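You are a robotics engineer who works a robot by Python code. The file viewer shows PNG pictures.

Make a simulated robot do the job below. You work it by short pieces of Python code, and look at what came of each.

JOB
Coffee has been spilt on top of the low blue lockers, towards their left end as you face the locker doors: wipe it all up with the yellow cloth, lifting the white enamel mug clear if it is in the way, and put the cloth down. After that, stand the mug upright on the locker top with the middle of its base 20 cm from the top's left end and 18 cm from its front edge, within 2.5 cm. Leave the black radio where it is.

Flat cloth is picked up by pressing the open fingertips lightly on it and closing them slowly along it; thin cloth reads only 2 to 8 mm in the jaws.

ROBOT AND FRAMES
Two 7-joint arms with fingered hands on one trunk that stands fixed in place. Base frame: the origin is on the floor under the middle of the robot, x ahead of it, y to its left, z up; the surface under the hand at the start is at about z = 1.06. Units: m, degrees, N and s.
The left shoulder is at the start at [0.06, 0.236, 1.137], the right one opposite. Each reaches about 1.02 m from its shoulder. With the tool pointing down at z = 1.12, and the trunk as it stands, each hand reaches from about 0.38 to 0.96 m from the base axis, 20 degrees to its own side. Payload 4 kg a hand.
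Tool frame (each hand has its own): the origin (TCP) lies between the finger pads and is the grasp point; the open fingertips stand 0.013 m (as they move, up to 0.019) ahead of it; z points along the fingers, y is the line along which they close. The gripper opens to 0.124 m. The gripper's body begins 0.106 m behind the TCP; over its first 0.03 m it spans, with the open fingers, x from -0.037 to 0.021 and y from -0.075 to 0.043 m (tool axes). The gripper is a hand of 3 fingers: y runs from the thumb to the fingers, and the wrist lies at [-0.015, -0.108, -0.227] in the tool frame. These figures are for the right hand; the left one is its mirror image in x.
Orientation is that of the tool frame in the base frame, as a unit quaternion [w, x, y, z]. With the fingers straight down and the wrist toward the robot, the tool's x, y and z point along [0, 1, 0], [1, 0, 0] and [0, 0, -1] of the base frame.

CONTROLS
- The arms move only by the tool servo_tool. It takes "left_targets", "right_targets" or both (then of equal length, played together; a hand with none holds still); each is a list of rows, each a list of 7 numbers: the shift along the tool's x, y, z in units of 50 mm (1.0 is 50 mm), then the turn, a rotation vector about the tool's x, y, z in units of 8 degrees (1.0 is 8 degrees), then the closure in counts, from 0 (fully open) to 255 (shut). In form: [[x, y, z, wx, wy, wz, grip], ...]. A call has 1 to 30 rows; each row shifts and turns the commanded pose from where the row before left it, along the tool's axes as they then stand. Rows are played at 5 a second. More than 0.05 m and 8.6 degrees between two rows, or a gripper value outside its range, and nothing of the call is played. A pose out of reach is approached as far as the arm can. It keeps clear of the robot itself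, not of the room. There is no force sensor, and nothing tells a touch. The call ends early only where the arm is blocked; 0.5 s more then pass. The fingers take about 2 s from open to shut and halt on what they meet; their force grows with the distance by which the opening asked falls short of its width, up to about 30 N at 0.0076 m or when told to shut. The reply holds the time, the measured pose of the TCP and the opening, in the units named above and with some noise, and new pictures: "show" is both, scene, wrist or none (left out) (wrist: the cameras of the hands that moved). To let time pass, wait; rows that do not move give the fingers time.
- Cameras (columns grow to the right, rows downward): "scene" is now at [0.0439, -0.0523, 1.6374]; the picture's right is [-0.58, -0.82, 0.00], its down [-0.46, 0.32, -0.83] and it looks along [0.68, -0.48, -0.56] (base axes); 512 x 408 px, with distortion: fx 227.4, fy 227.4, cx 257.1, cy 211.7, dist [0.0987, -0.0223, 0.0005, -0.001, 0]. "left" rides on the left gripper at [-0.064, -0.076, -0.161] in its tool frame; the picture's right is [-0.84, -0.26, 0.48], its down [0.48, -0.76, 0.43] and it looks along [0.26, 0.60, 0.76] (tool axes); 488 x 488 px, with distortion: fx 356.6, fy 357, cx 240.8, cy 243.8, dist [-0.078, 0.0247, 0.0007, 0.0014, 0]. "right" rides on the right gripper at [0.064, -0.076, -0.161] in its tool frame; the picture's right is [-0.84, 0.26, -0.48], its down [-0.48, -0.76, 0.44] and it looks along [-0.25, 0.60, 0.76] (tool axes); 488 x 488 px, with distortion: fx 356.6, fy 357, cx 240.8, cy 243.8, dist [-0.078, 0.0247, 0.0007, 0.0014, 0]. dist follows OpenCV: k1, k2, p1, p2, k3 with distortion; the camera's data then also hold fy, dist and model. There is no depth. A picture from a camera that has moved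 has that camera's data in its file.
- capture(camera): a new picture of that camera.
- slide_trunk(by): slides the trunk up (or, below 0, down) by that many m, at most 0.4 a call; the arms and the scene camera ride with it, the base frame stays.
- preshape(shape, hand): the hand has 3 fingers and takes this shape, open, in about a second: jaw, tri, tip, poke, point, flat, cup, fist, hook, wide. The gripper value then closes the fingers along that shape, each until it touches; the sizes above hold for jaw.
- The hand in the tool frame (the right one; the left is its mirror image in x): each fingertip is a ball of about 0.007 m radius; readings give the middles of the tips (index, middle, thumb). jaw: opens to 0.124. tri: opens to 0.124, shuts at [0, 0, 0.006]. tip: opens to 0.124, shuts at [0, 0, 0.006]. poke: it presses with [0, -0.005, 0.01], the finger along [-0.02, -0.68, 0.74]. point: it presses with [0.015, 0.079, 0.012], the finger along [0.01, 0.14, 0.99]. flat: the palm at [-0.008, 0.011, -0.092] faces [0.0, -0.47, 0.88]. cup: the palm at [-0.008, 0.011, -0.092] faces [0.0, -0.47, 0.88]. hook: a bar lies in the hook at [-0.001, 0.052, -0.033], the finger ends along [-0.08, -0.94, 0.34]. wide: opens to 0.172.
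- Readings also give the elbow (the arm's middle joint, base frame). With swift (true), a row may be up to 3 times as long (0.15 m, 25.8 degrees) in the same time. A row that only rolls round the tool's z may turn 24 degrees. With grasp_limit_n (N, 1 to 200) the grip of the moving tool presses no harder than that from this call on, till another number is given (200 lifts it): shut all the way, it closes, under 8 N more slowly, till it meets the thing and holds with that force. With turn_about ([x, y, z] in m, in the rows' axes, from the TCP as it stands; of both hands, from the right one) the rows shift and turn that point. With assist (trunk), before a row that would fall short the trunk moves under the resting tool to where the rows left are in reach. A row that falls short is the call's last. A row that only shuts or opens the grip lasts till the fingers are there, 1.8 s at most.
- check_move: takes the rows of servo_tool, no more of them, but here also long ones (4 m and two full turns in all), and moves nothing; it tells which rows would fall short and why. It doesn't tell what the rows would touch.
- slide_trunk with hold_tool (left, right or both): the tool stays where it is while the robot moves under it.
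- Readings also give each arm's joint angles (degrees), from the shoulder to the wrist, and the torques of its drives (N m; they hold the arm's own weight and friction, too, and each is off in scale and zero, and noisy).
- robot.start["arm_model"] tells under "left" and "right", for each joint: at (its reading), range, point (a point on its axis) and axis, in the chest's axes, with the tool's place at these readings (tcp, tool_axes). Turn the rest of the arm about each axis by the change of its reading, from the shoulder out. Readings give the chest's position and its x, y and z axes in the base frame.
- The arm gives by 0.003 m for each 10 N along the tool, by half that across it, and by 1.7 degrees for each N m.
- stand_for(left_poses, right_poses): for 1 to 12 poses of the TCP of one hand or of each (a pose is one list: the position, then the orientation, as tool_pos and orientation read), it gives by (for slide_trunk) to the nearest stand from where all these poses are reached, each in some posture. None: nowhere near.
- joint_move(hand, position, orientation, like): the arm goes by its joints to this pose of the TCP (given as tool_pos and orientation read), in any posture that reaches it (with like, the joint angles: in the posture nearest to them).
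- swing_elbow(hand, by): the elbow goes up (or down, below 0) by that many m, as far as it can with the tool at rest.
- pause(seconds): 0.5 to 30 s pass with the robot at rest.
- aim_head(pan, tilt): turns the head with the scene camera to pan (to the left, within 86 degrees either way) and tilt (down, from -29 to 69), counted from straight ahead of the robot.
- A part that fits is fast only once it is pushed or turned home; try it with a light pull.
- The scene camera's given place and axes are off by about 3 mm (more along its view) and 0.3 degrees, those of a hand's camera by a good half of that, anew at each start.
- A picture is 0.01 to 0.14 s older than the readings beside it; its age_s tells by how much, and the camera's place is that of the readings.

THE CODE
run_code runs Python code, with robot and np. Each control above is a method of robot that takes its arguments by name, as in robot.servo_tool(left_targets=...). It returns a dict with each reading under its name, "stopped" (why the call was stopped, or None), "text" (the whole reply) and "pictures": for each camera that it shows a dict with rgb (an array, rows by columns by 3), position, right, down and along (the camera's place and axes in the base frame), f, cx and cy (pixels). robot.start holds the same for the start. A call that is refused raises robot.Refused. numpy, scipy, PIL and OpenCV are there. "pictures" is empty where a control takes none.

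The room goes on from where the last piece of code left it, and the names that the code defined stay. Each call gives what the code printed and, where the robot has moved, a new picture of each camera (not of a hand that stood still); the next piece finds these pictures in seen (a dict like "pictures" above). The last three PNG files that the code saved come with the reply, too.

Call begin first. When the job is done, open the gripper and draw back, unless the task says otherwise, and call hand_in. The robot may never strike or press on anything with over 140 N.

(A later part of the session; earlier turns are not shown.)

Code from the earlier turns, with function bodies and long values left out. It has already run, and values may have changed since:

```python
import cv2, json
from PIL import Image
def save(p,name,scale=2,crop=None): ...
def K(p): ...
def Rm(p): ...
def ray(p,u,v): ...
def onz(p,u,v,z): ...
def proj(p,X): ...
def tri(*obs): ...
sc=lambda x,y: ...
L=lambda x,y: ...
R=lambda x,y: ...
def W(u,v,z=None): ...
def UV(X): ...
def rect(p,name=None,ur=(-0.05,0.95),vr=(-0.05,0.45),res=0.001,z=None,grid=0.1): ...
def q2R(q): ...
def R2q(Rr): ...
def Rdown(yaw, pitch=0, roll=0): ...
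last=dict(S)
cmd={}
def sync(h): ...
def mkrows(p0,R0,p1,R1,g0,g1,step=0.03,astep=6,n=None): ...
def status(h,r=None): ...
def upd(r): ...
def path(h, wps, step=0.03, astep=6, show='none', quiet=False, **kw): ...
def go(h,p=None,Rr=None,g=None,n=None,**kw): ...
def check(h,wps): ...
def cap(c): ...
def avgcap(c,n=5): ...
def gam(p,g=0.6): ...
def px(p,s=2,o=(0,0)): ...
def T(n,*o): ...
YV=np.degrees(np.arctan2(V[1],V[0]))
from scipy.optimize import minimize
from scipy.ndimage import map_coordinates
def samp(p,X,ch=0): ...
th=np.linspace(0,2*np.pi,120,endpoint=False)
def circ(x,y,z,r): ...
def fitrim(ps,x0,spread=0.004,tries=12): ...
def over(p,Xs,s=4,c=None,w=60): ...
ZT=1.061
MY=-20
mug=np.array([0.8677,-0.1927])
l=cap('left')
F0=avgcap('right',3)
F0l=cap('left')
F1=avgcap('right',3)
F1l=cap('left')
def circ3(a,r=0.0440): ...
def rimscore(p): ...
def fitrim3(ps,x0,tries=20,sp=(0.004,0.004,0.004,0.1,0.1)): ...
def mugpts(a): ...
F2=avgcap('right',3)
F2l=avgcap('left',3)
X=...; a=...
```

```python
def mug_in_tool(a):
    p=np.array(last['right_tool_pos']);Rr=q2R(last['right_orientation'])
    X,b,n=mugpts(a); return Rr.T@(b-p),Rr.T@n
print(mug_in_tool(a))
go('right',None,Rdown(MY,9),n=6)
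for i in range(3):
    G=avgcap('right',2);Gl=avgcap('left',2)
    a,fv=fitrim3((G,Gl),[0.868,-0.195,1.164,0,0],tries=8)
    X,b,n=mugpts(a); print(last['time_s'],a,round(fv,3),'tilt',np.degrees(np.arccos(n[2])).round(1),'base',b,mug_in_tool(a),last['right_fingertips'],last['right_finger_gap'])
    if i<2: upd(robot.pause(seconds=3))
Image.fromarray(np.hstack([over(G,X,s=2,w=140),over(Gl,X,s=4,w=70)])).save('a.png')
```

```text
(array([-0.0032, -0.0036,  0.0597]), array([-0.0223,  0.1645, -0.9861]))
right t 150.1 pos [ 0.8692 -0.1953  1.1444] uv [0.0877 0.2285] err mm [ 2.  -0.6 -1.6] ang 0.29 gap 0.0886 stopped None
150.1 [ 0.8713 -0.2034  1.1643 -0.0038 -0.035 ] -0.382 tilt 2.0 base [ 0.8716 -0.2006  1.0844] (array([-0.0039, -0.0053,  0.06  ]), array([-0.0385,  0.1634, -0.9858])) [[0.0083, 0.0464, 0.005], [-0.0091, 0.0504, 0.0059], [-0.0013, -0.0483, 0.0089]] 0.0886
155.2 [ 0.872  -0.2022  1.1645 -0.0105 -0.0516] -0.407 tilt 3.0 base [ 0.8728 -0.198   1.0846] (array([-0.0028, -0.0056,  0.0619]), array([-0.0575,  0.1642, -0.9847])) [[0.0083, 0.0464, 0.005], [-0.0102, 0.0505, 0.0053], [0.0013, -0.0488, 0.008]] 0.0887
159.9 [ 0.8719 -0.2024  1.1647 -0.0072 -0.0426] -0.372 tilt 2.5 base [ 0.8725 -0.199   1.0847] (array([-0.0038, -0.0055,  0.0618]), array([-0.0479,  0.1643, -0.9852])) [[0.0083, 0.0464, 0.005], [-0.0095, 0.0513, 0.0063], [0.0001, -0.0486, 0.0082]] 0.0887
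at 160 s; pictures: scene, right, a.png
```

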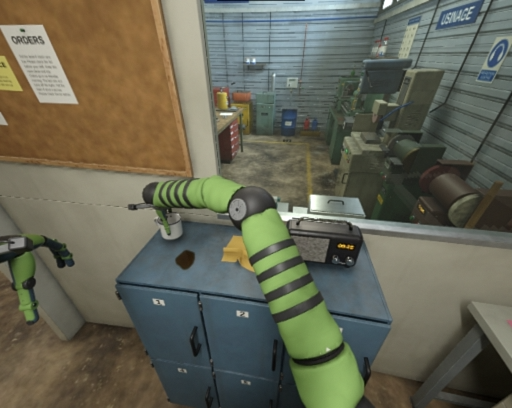

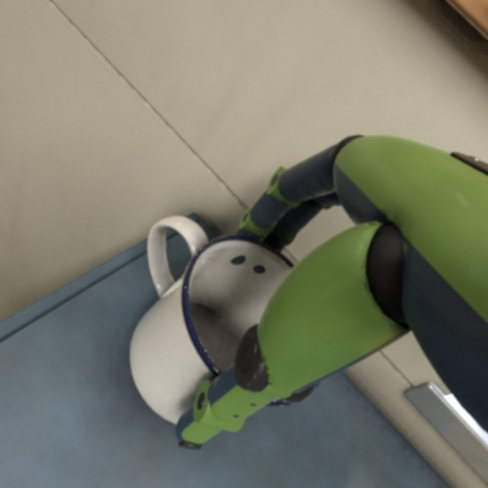

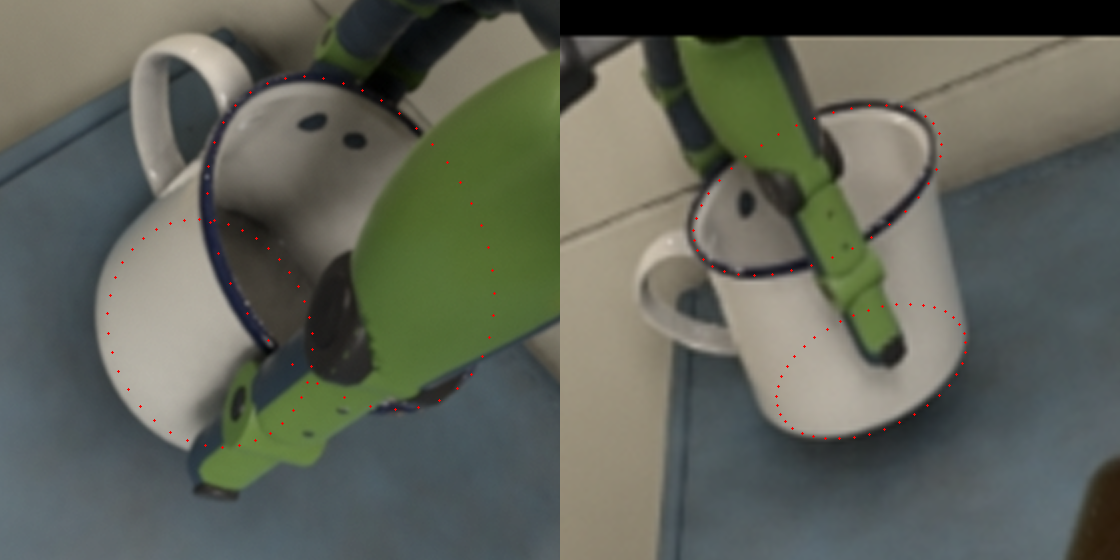

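```python
wps=[([0.85,-0.2,1.195],Rdown(MY,9),None),(W(0.42,0.08,1.195),Rdown(-45,9),None),(W(0.68,0.06,1.195),Rdown(-70,9),None),(W(0.68,0.06,1.138),Rdown(-70,9),None)]
r=check('right',wps)
if 'every row is in reach' in r['text']:
    path('right',wps,step=0.018,astep=3)
    print(last['right_fingertips'],last['right_joint angles'])
    H0=avgcap('right',2)
    D2=avgcap('left'); save(D2,'a.png',4,(240,0,488,240))
    s=avgcap('scene'); rect(s,'b.png',ur=(-0.05,0.95),vr=(-0.05,0.4))
```

```text
right hand would fall short: row 4 (row 4: joint 4 at its end (1 is at the shoulder); short by 0.011 m and 0.0 degrees; the last pose is in reach with the trunk moved by -0.05 m; with assist the robot looks for a place from which the rows are in reach)
right fingertips at the last pose, as now bent (base frame): [[0.357, -0.538, 1.14], [0.342, -0.548, 1.14], [0.317, -0.454, 1.121]]
at 162 s; pictures: scene
```

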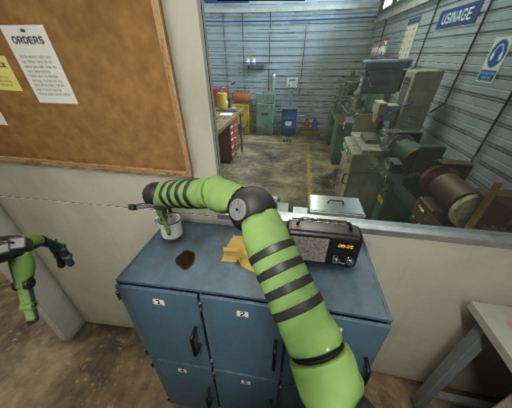

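```python
for (u,v,yw,z) in ((0.68,0.065,-100,1.138),(0.72,0.065,-105,1.138),(0.70,0.065,-115,1.138),(0.66,0.07,-110,1.138)):
    print(u,v,yw)
    wps=[([0.85,-0.2,1.195],Rdown(MY,9),None),(W(0.42,0.08,1.195),Rdown(-55,9),None),(W(u,v,1.195),Rdown(yw,9),None),(W(u,v,z),Rdown(yw,9),None)]
    r=check('right',wps)
```

```text
0.68 0.065 -100
every row is in reach
right fingertips at the last pose, as now bent (base frame): [[0.337, -0.548, 1.14], [0.319, -0.549, 1.14], [0.345, -0.454, 1.122]]
0.72 0.065 -105
every row is in reach
right fingertips at the last pose, as now bent (base frame): [[0.304, -0.576, 1.14], [0.287, -0.576, 1.14], [0.321, -0.483, 1.122]]
0.7 0.065 -115
every row is in reach
right fingertips at the last pose, as now bent (base frame): [[0.31, -0.561, 1.14], [0.293, -0.557, 1.14], [0.342, -0.472, 1.122]]
0.66 0.07 -110
every row is in reach
right fingertips at the last pose, as now bent (base frame): [[0.346, -0.537, 1.14], [0.328, -0.535, 1.14], [0.37, -0.445, 1.122]]
at 164 s; pictures: scene
```

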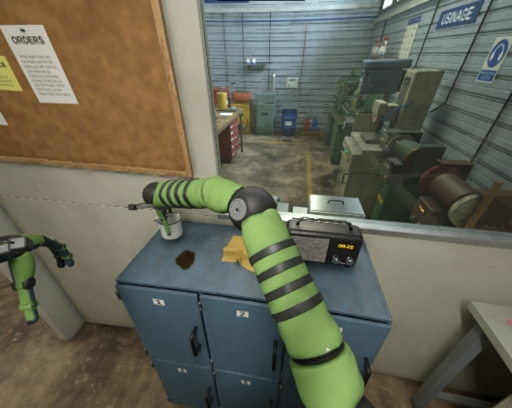

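```python
wps=[([0.85,-0.2,1.195],Rdown(MY,9),None),(W(0.42,0.08,1.195),Rdown(-55,9),None),(W(0.72,0.06,1.195),Rdown(-100,9),None),(W(0.72,0.06,1.14),Rdown(-100,9),None)]
r=check('right',wps)
if 'every row is in reach' in r['text']:
    path('right',wps,step=0.018,astep=3)
    print(last['right_fingertips'],last['right_joint angles'])
    H0=avgcap('right',2)
    D2=avgcap('left'); save(D2,'a.png',4,(240,0,488,240))
    s=avgcap('scene'); rect(s,'b.png',ur=(-0.05,0.95),vr=(-0.05,0.4))
```

```text
every row is in reach
right fingertips at the last pose, as now bent (base frame): [[0.305, -0.573, 1.143], [0.287, -0.574, 1.142], [0.313, -0.479, 1.124]]
right t 175.9 pos [ 0.303  -0.5247  1.1398] uv [0.7205 0.0592] err mm [-0.9  0.2 -0.2] ang 0.25 gap 0.0888 stopped None
[[0.0083, 0.0464, 0.005], [-0.0095, 0.0513, 0.0063], [-0.0001, -0.0485, 0.0082]] [4.8, -11.5, -13.2, 142.5, -79.6, 68.8, 130.8]
at 176 s; pictures: scene, right, a.png, b.png
```

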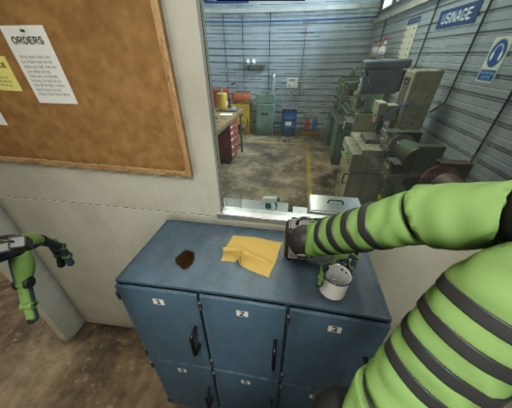

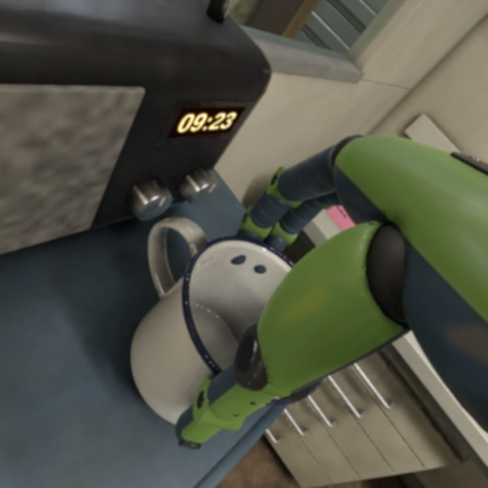

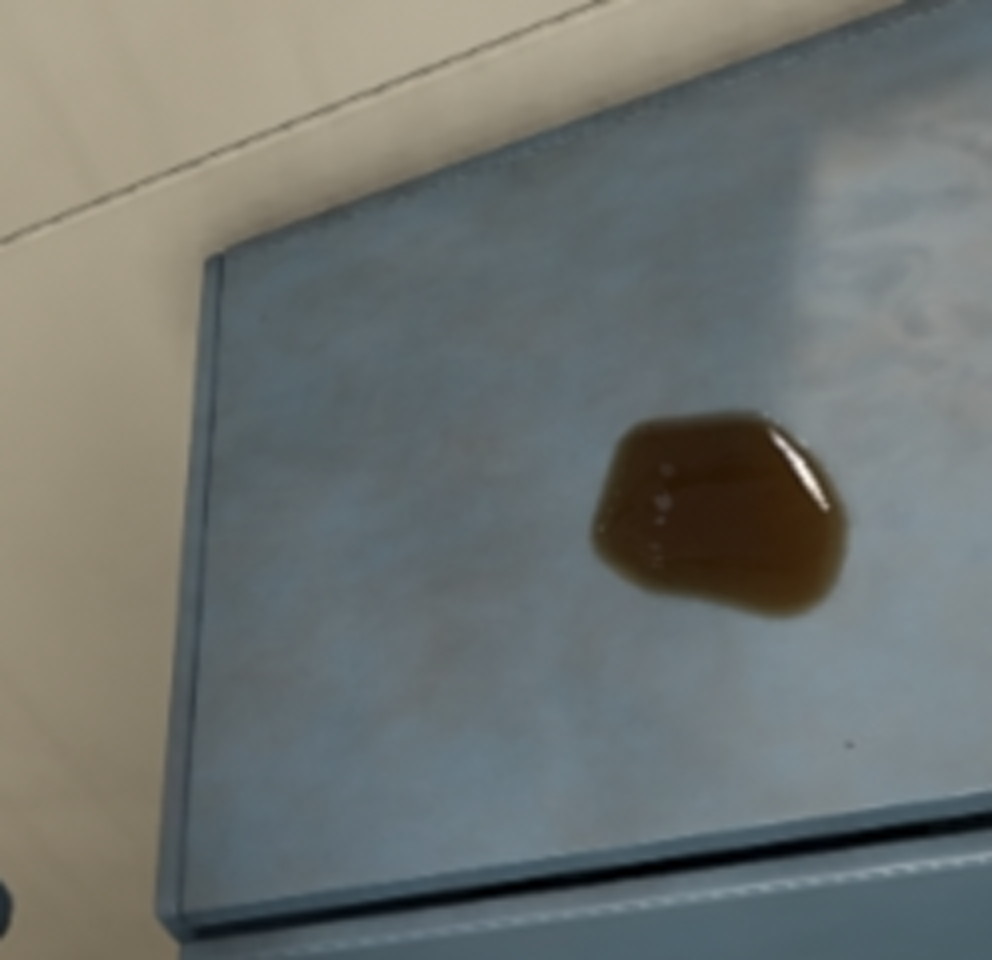

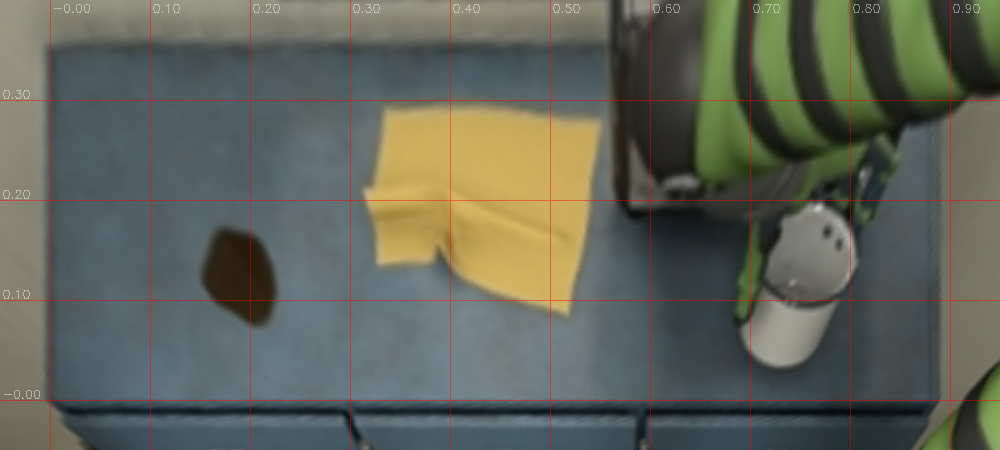

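```python
PU,PV=0.42,0.194
wps=[(W(0.25,0.05,1.25),Rdown(-30),0),(W(PU,PV,1.14),Rdown(YV,-2),50)]
r=check('left',wps+[(W(PU,PV,1.067),Rdown(YV,-2))])
if 'every row is in reach' in r['text']:
    path('left',wps)
    J0=avgcap('left',2); rect(J0,'a.png',ur=(0.25,0.6),vr=(0.03,0.36),res=0.0005,grid=0.05)
    print(last['left_joint angles'],last['left_joint torques']); status('right')
```

```text
every row is in reach
left fingertips at the last pose, as now bent (base frame): [[0.652, -0.46, 1.062], [0.665, -0.448, 1.062], [0.561, -0.358, 1.069]]
left t 182.8 pos [ 0.6089 -0.4055  1.1442] uv [0.4203 0.1921] err mm [-1.6  1.1  4.2] ang 0.18 gap 0.0969 stopped None
[-45.9, 76.9, 14.8, 33.1, -35.0, 53.4, 14.7] [-7.71, -36.74, 3.05, -6.08, -0.02, -0.56, 0.02]
right t 182.8 pos [ 0.3037 -0.5263  1.1382] uv [0.7211 0.0608] err mm [-0.2 -1.4 -1.8] ang 0.25 gap 0.0888 stopped None
at 183 s; pictures: scene, left, a.png
```

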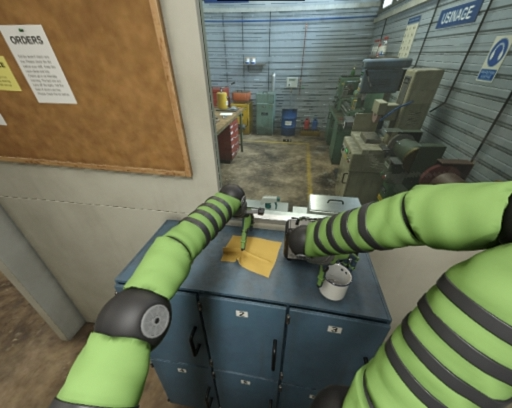

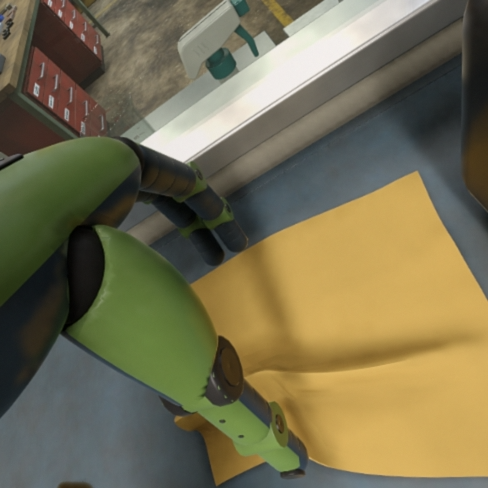

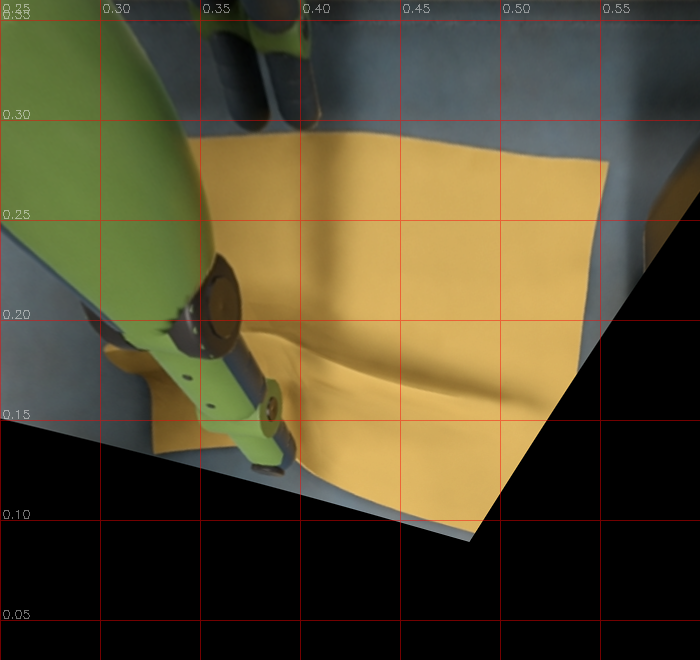

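```python
PU,PV=0.425,0.192
go('left',W(PU,PV,1.085),step=0.012)
print(last['left_joint torques'])
go('left',W(PU,PV,1.068),n=6)
print(last['left_joint torques'])
go('left',W(PU,PV,1.068),Rdown(YV,-3),g=160,n=14)
print(last['left_joint torques'])
go('left',g=255,n=14)
go('left',n=3)
print(last['left_joint torques'],last['left_fingertips'])
save(cap('left'),'a.png',2)
```

```text
left t 184.3 pos [ 0.6073 -0.4076  1.0873] uv [0.4229 0.1924] err mm [1.8 1.2 2.3] ang 0.13 gap 0.1002 stopped None
[-7.42, -37.0, 2.82, -5.79, -0.14, -0.57, 0.16]
left t 185.8 pos [ 0.6065 -0.4094  1.0751] uv [0.4248 0.1931] err mm [ 1.  -0.6  7.1] ang 0.59 gap 0.0999 stopped None
[-6.32, -30.91, 2.04, -4.08, -0.03, 0.01, 0.07]
left t 189.2 pos [ 0.6071 -0.4071  1.076 ] uv [0.4227 0.1919] err mm [1.6 1.7 8. ] ang 0.32 gap 0.0315 stopped None
[-6.07, -27.2, 2.04, -3.22, 0.0, 0.29, -0.11]
left t 195.4 pos [ 0.6078 -0.4078  1.0745] uv [0.4227 0.1929] err mm [2.3 1.  6.5] ang 0.43 gap 0.0 stopped None
left t 196.3 pos [ 0.606  -0.4084  1.0731] uv [0.4244 0.1921] err mm [0.5 0.4 5.1] ang 0.43 gap 0.0 stopped None
[-5.83, -30.64, 1.77, -3.65, -0.07, 0.1, 0.02] [[-0.0087, 0.0016, 0.0044], [0.0061, 0.0056, 0.0057], [0.0023, -0.0072, 0.0073]]
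at 196 s; pictures: scene, left, a.png
```

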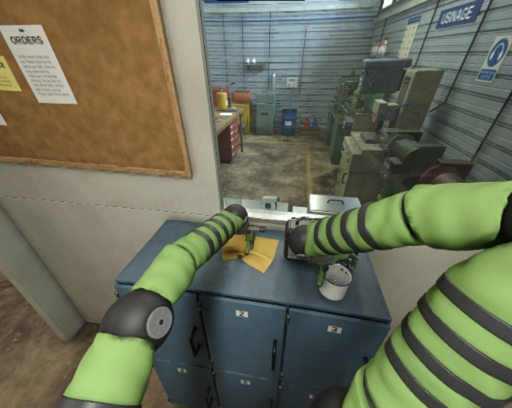

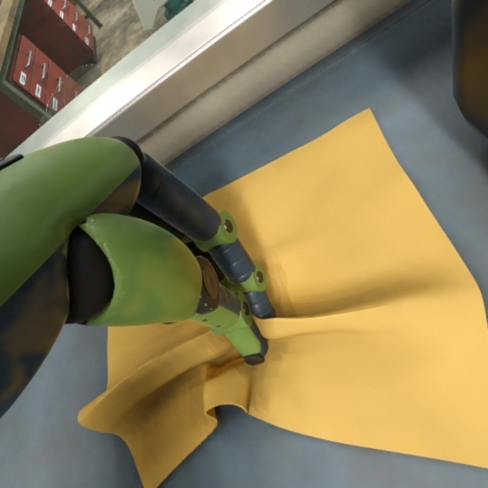

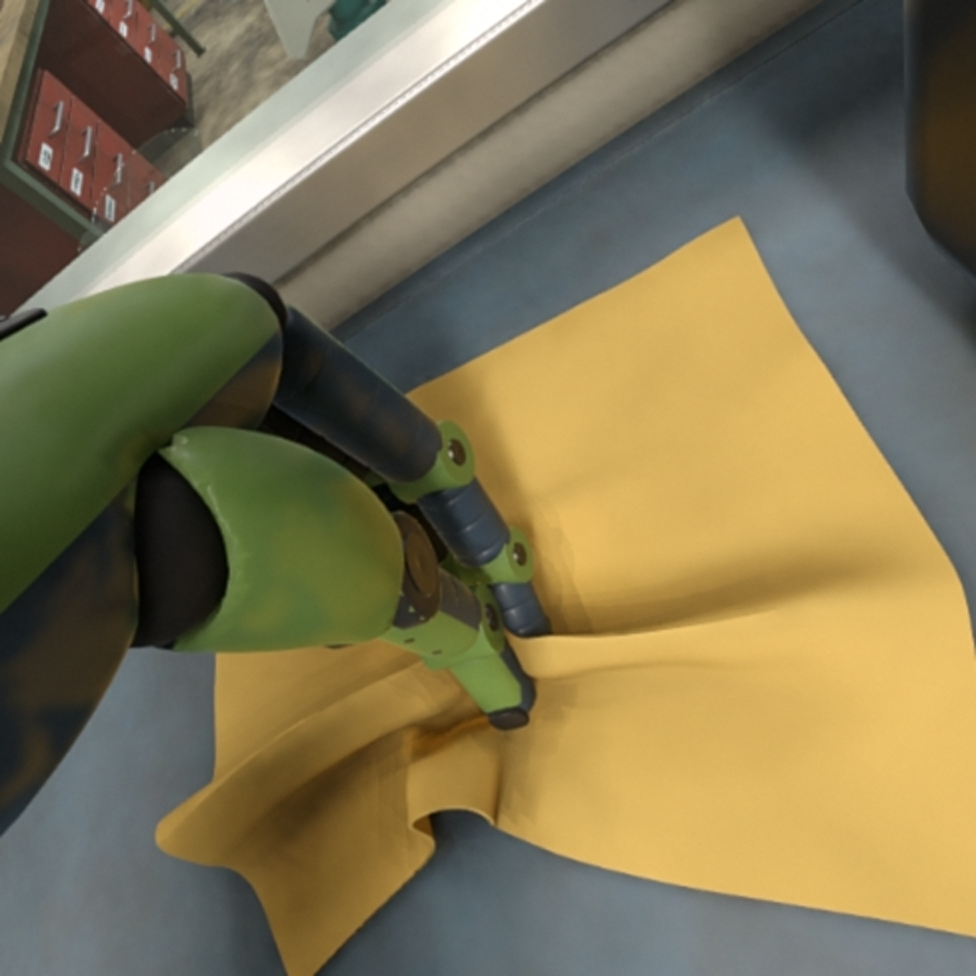

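```python
go('left',W(PU,PV,1.078),n=4)
go('left',W(0.40,0.115,1.078),step=0.008)
print(last['left_joint torques'],last['left_fingertips'])
save(cap('left'),'a.png',2)
go('left',W(0.31,0.112,1.076),step=0.006)
print(last['left_joint torques'],last['left_fingertips'])
save(cap('left'),'b.png',2)
```

```text
left t 197.5 pos [ 0.6057 -0.4068  1.0805] uv [0.4235 0.1907] err mm [0.2 2.  2.5] ang 0.38 gap 0.0 stopped None
left t 200.2 pos [ 0.5668 -0.3367  1.0813] uv [0.4012 0.1137] err mm [-1.7  0.1  3.3] ang 0.38 gap 0.0 stopped None
[-6.58, -33.39, 3.69, -5.67, -0.07, -0.49, 0.06] [[-0.0087, 0.0016, 0.0044], [0.0074, 0.0071, 0.0058], [0.0019, -0.0071, 0.0067]]
left t 203.9 pos [ 0.6285 -0.2698  1.0787] uv [0.3103 0.1103] err mm [-1.4  1.   2.7] ang 0.32 gap 0.0 stopped None
[-7.73, -33.03, 4.81, -5.88, 0.0, -0.44, 0.04] [[-0.0087, 0.0016, 0.0044], [0.0074, 0.0071, 0.0058], [0.0019, -0.0071, 0.0067]]
at 204 s; pictures: scene, left, a.png, b.png
```

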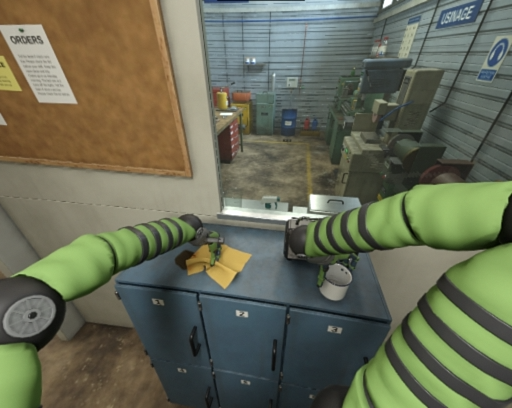

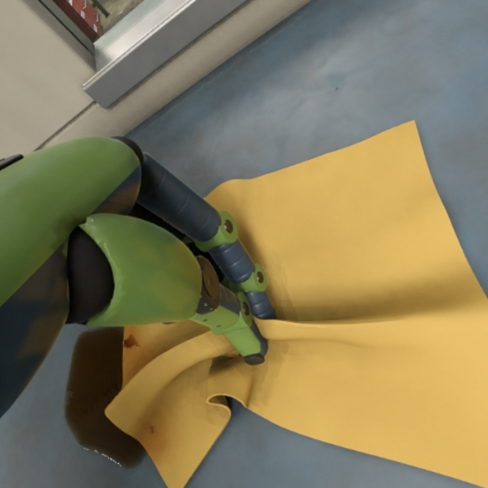

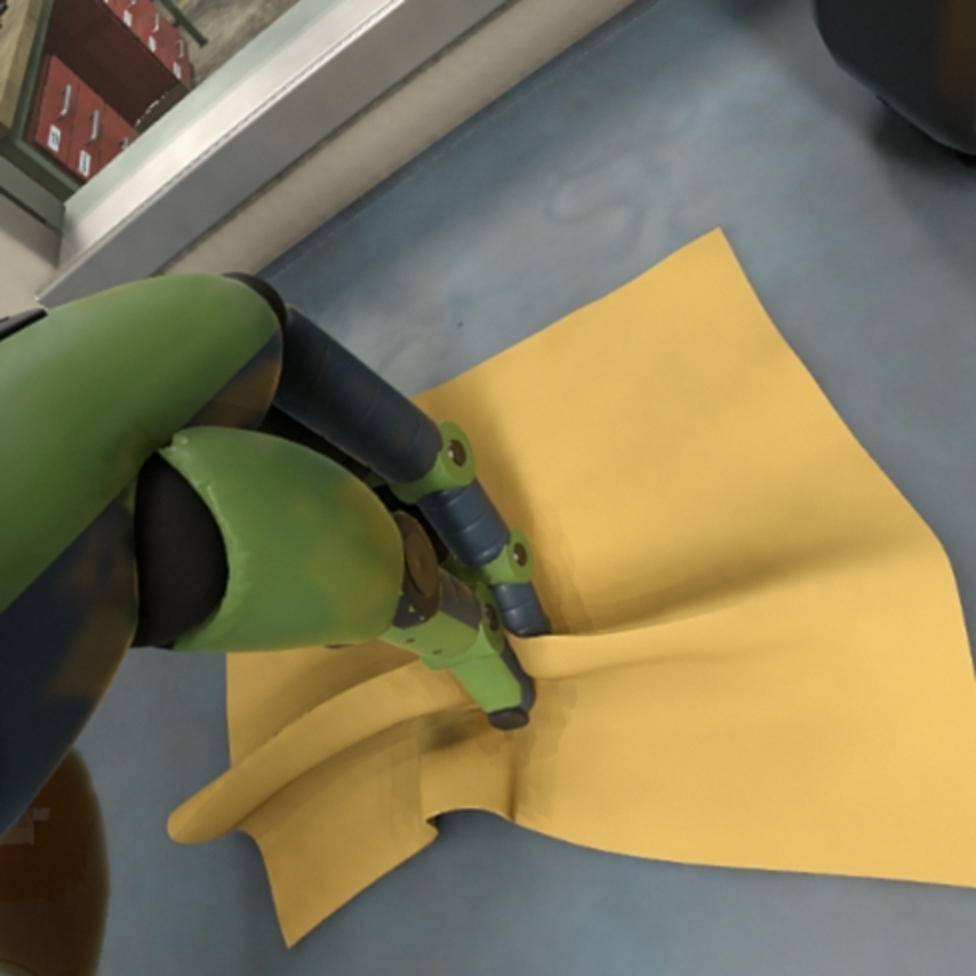

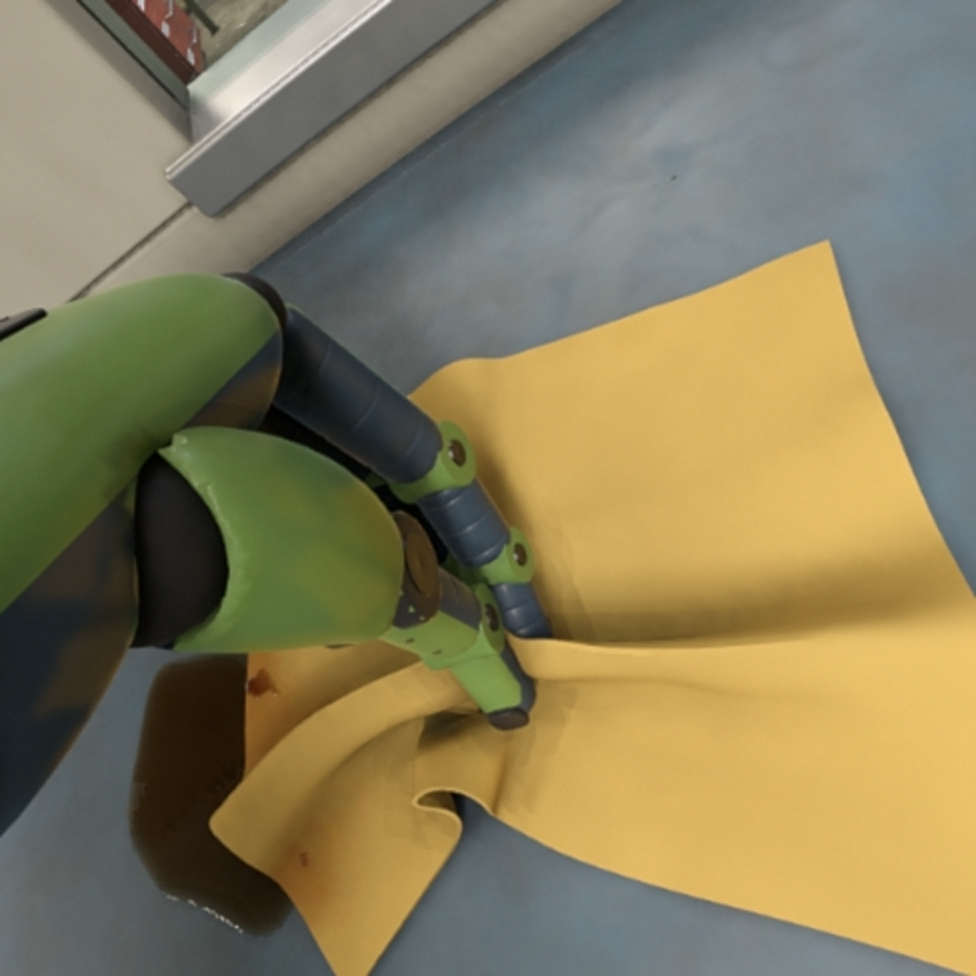

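```python
ZW=1.0695
go('left',W(0.29,0.115,ZW),n=6)
print(last['left_joint torques'])
go('left',W(0.20,0.12,ZW),step=0.004)
print(last['left_joint torques'],last['left_fingertips'])
save(cap('left'),'a.png',2)
go('left',W(0.135,0.12,ZW),step=0.004)
print(last['left_joint torques'],last['left_fingertips'])
save(cap('left'),'b.png',2)
save(cap('scene'),'c.png',5,(100,190,300,310))
```

```text
left t 205.5 pos [ 0.6455 -0.2601  1.0736] uv [0.2914 0.1155] err mm [-0.6 -1.4  4.1] ang 0.41 gap 0.0 stopped None
[-5.67, -26.93, 2.92, -4.34, -0.18, 0.01, -0.12]
left t 210.4 pos [ 0.7121 -0.2002  1.0724] uv [0.202  0.1205] err mm [-1.  -1.8  2.9] ang 0.41 gap 0.0 stopped None
[-5.96, -28.08, 3.0, -4.34, -0.3, 0.0, -0.21] [[-0.0087, 0.0016, 0.0044], [0.0074, 0.0071, 0.0058], [0.0019, -0.0071, 0.0067]]
left t 214.4 pos [ 0.7561 -0.1533  1.075 ] uv [0.1377 0.1187] err mm [-2.8 -1.   5.5] ang 0.41 gap 0.0 stopped None
[-6.7, -30.09, 3.21, -4.09, -0.31, -0.15, -0.19] [[-0.0087, 0.0016, 0.0044], [0.0074, 0.0071, 0.0058], [0.0019, -0.0071, 0.0067]]
at 215 s; pictures: scene, left, a.png, b.png, c.png
```

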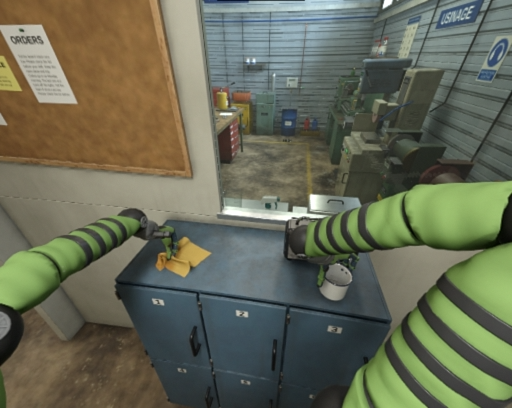

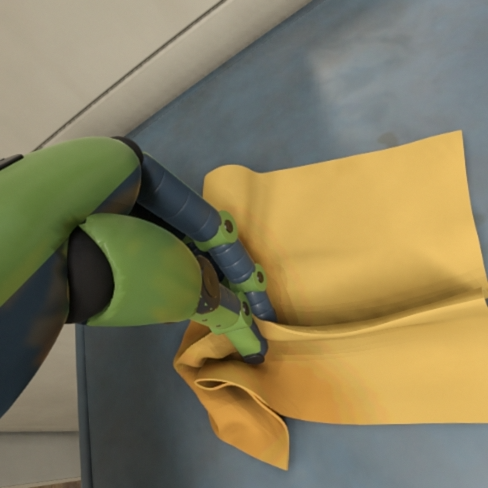

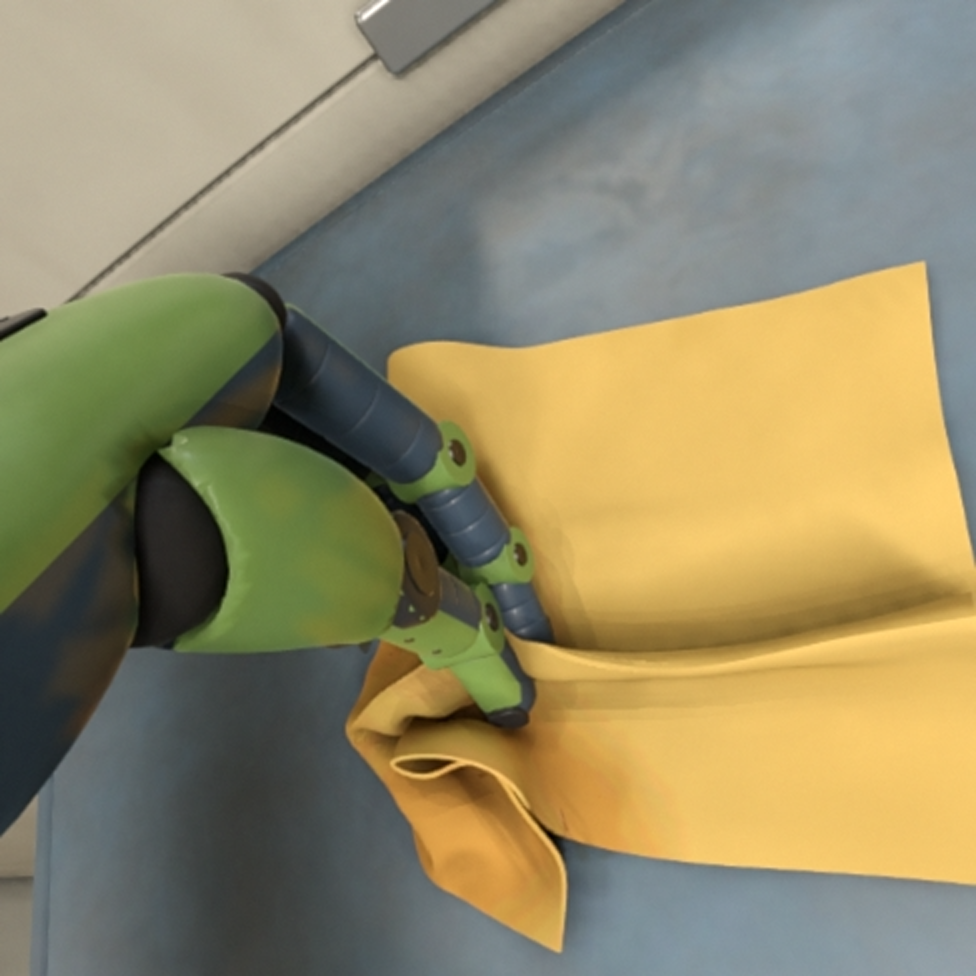

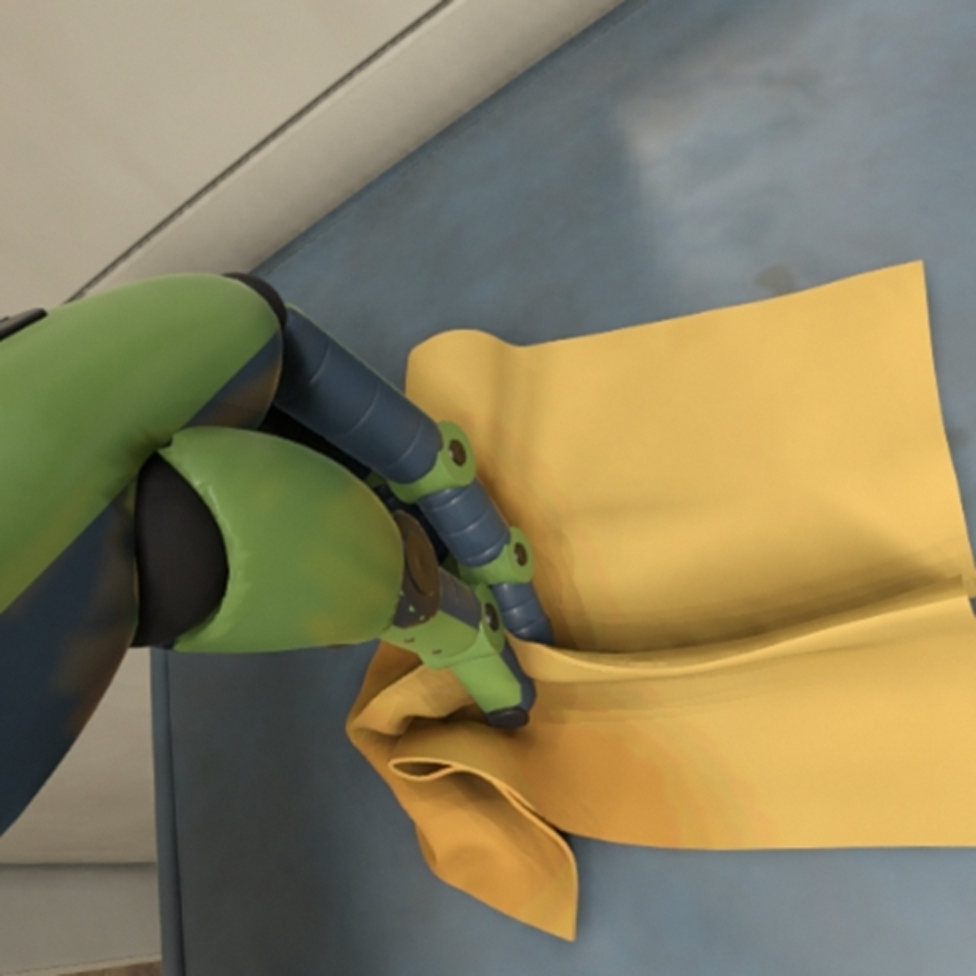

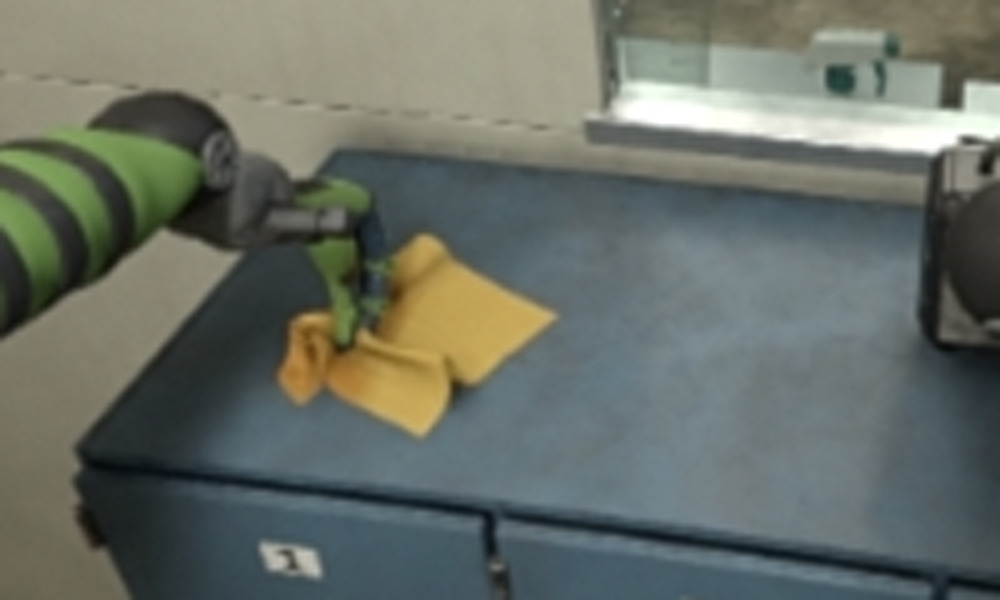

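```python
K0=cap('left'); print(UV(onz(K0,385,138,ZT)))
wps=[(W(0.14,0.16,ZW),Rdown(YV,-3),None),(W(0.36,0.16,ZW),Rdown(YV,-3),None)]
r=check('left',wps)
if 'every row is in reach' in r['text']:
    path('left',wps,step=0.005)
    print(last['left_joint torques'],last['left_fingertips'])
    K1=avgcap('left',3); save(K1,'a.png',2)
    K1s=avgcap('scene'); save(K1s,'b.png',5,(100,190,300,310))
```

```text
[0.2495 0.1915]
every row is in reach
left fingertips at the last pose, as now bent (base frame): [[0.622, -0.348, 1.067], [0.636, -0.339, 1.065], [0.623, -0.334, 1.065]]
left t 226.0 pos [ 0.6277 -0.3389  1.0737] uv [0.3598 0.1585] err mm [-1.   1.2  4.2] ang 0.46 gap 0.0 stopped None
[-8.68, -30.4, 3.97, -4.77, 0.25, -0.32, 0.23] [[-0.0087, 0.0016, 0.0044], [0.0074, 0.0071, 0.0058], [0.0019, -0.0071, 0.0067]]
at 226 s; pictures: scene, left, a.png, b.png
```

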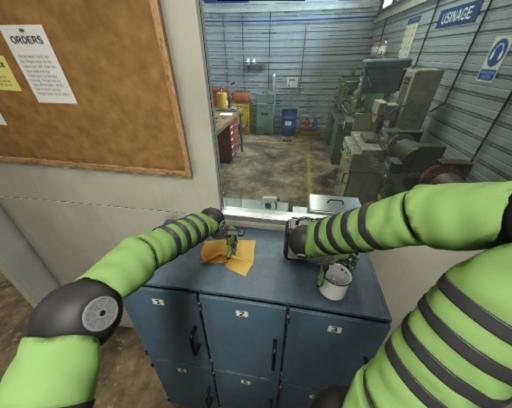

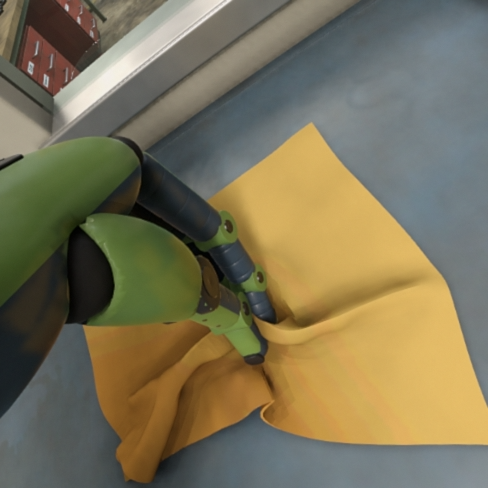

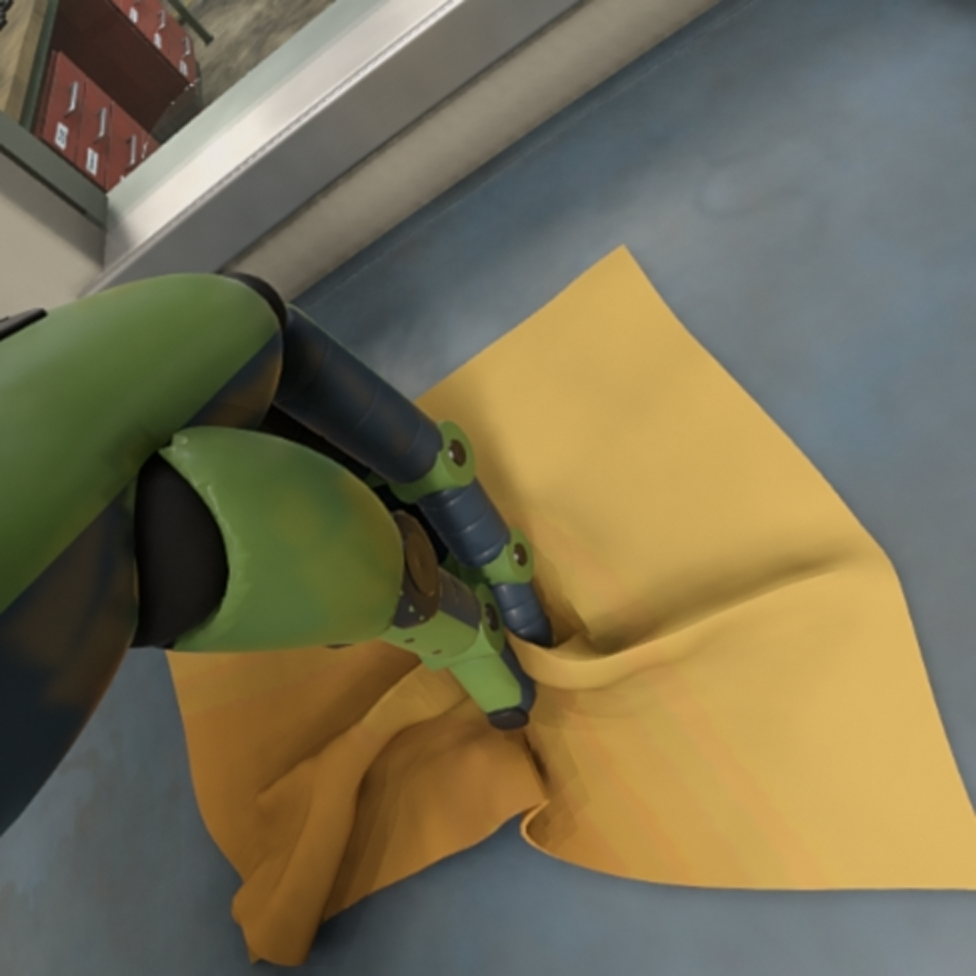

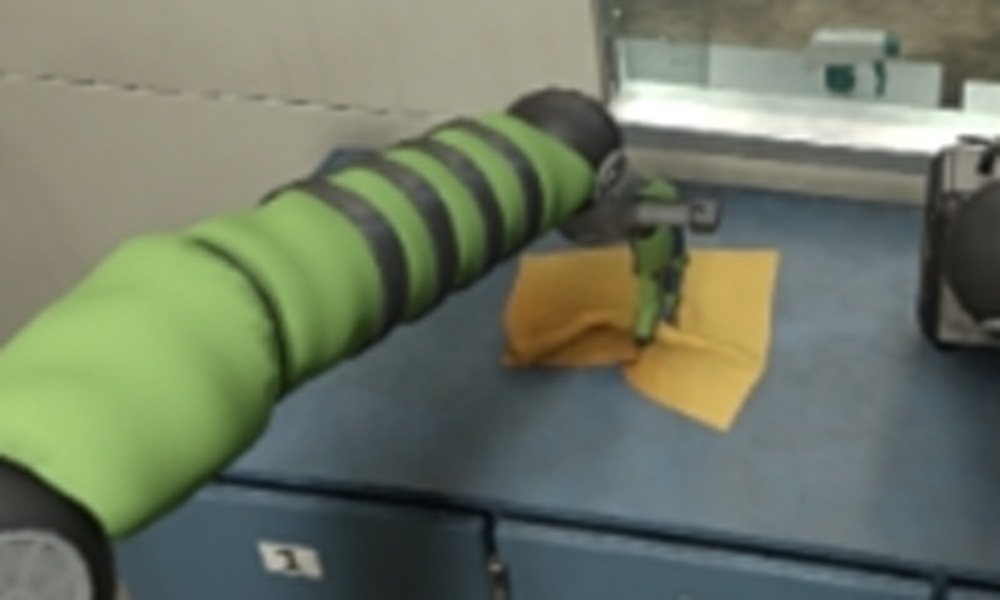

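```python
SREF=s
go('left',W(0.37,0.085,ZW),step=0.006)
print(last['left_joint torques'],last['left_fingertips'])
def enh(im,k=3):
    f=im.astype(float); m_=np.median(f.reshape(-1,3),0); return np.clip((f-m_)*k+128,0,255).astype(np.uint8)
def tint(im,lo=0.55,hi=1.0):
    f=cv2.GaussianBlur(im.astype(np.float32),(0,0),1.0); t=f[...,0]/np.maximum(f[...,2],1)
    return cv2.applyColorMap((np.clip((t-lo)/(hi-lo),0,1)*255).astype(np.uint8),cv2.COLORMAP_TURBO)[...,::-1].copy()
K2s=avgcap('scene',8); K2=avgcap('left',4)
kw=dict(ur=(-0.02,0.5),vr=(-0.02,0.37),res=0.001,grid=0)
a_=rect(SREF,**kw);b_=rect(K2s,**kw);c_=rect(K1,**kw);d_=rect(K2,**kw)
Image.fromarray(np.vstack([np.hstack([a_,b_]),np.hstack([tint(a_),tint(b_)])])).save('a.png')
Image.fromarray(np.vstack([np.hstack([c_,d_]),np.hstack([tint(c_),tint(d_)])])).save('b.png')
```

```text
left t 229.0 pos [ 0.5675 -0.296   1.0739] uv [0.3718 0.0855] err mm [-0.9 -1.7  4.4] ang 0.5 gap 0.0 stopped None
[-6.37, -26.7, 2.98, -3.65, 0.15, 0.16, 0.03] [[-0.0087, 0.0016, 0.0044], [0.0074, 0.0071, 0.0058], [0.0019, -0.0071, 0.0067]]
at 229 s; pictures: scene, left, a.png, b.png
```

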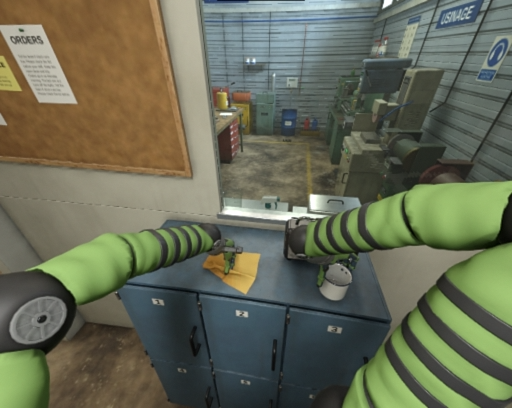

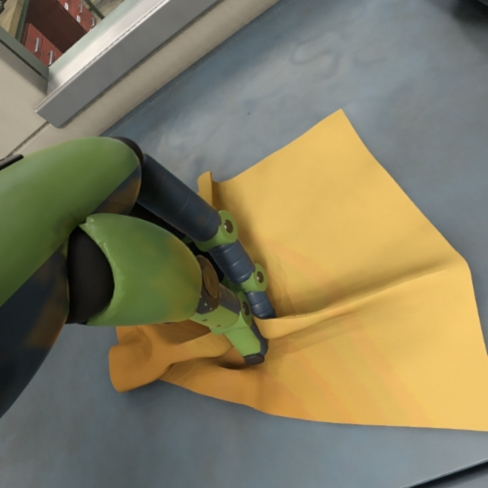

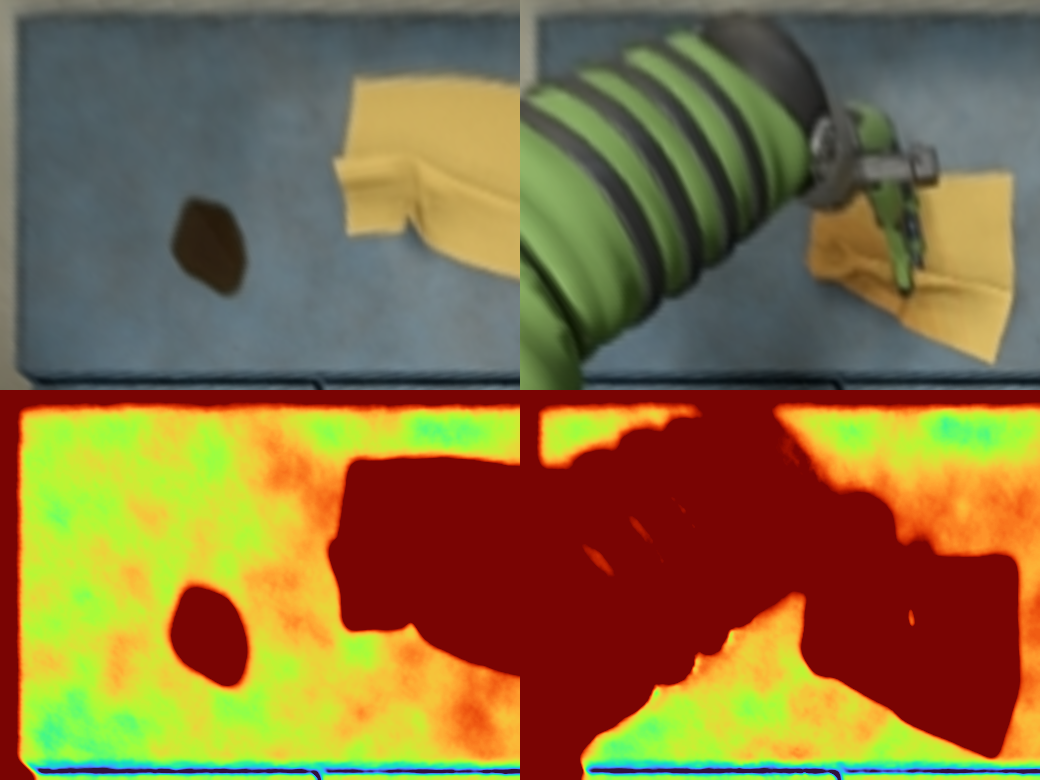

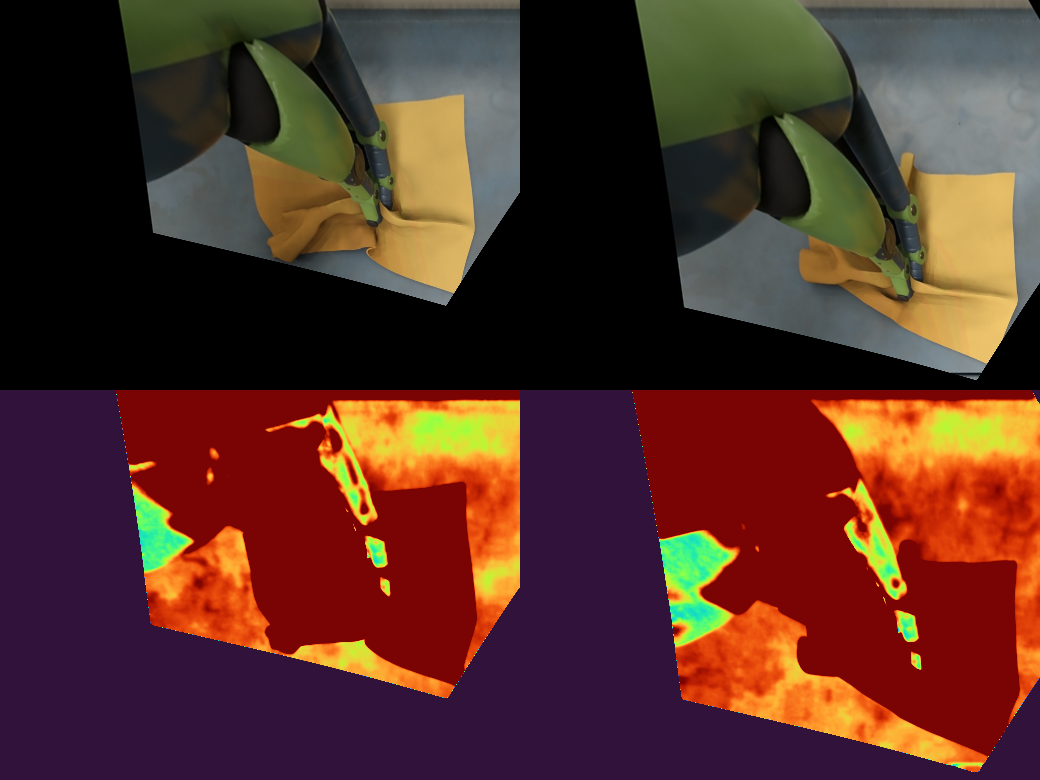

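```python
go('left',W(0.41,0.15,1.074),step=0.008)
go('left',W(0.41,0.15,1.082),n=2)
go('left',g=120,n=6)
go('left',W(0.41,0.15,1.17),g=0,step=0.015)
K3=avgcap('left',2)
path('left',[(W(0.25,0.05,1.28),Rdown(-30),0),([0.56,0.10,1.30],Rdown(-20),0)])
D3=avgcap('left',8); S3=avgcap('scene',8)
kw=dict(ur=(-0.02,0.32),vr=(-0.02,0.30),res=0.0007,grid=0)
a_=rect(D2,**kw);b_=rect(D3,**kw)
Image.fromarray(np.vstack([np.hstack([a_,b_]),np.hstack([enh(a_),enh(b_)])])).save('a.png')
kw=dict(ur=(-0.02,0.56),vr=(-0.02,0.37),res=0.001,grid=0)
a_=rect(SREF,**kw);b_=rect(S3,**kw)
Image.fromarray(np.vstack([np.hstack([a_,b_]),np.hstack([enh(a_),enh(b_)])])).save('b.png')
H1=avgcap('right',2); save(np.hstack([H0['rgb'],H1['rgb']]),'c.png',1); print(last['right_fingertips'],last['right_finger_gap'])
```

```text
left t 231.5 pos [ 0.5829 -0.3679  1.075 ] uv [0.412  0.1471] err mm [-3.4  0.6  1. ] ang 0.26 gap 0.0 stopped None
left t 232.4 pos [ 0.5843 -0.3667  1.0833] uv [0.4101 0.1473] err mm [-2.   1.8  1.3] ang 0.3 gap 0.0 stopped None
left t 235.5 pos [ 0.5844 -0.3669  1.0834] uv [0.4102 0.1475] err mm [-1.9  1.6  1.4] ang 0.3 gap 0.0645 stopped None
left t 237.3 pos [ 0.5842 -0.3677  1.171 ] uv [0.4109 0.1479] err mm [-2.1  0.8  1. ] ang 0.3 gap 0.1174 stopped None
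left t 241.6 pos [0.5592 0.0999 1.3027] uv [ 0.0969 -0.1995] err mm [-0.8 -0.1  2.7] ang 0.33 gap 0.1204 stopped None
[[0.0083, 0.0464, 0.005], [-0.0095, 0.0513, 0.0063], [0.0002, -0.049, 0.0084]] 0.0888
at 242 s; pictures: scene, left, a.png, b.png, c.png
```

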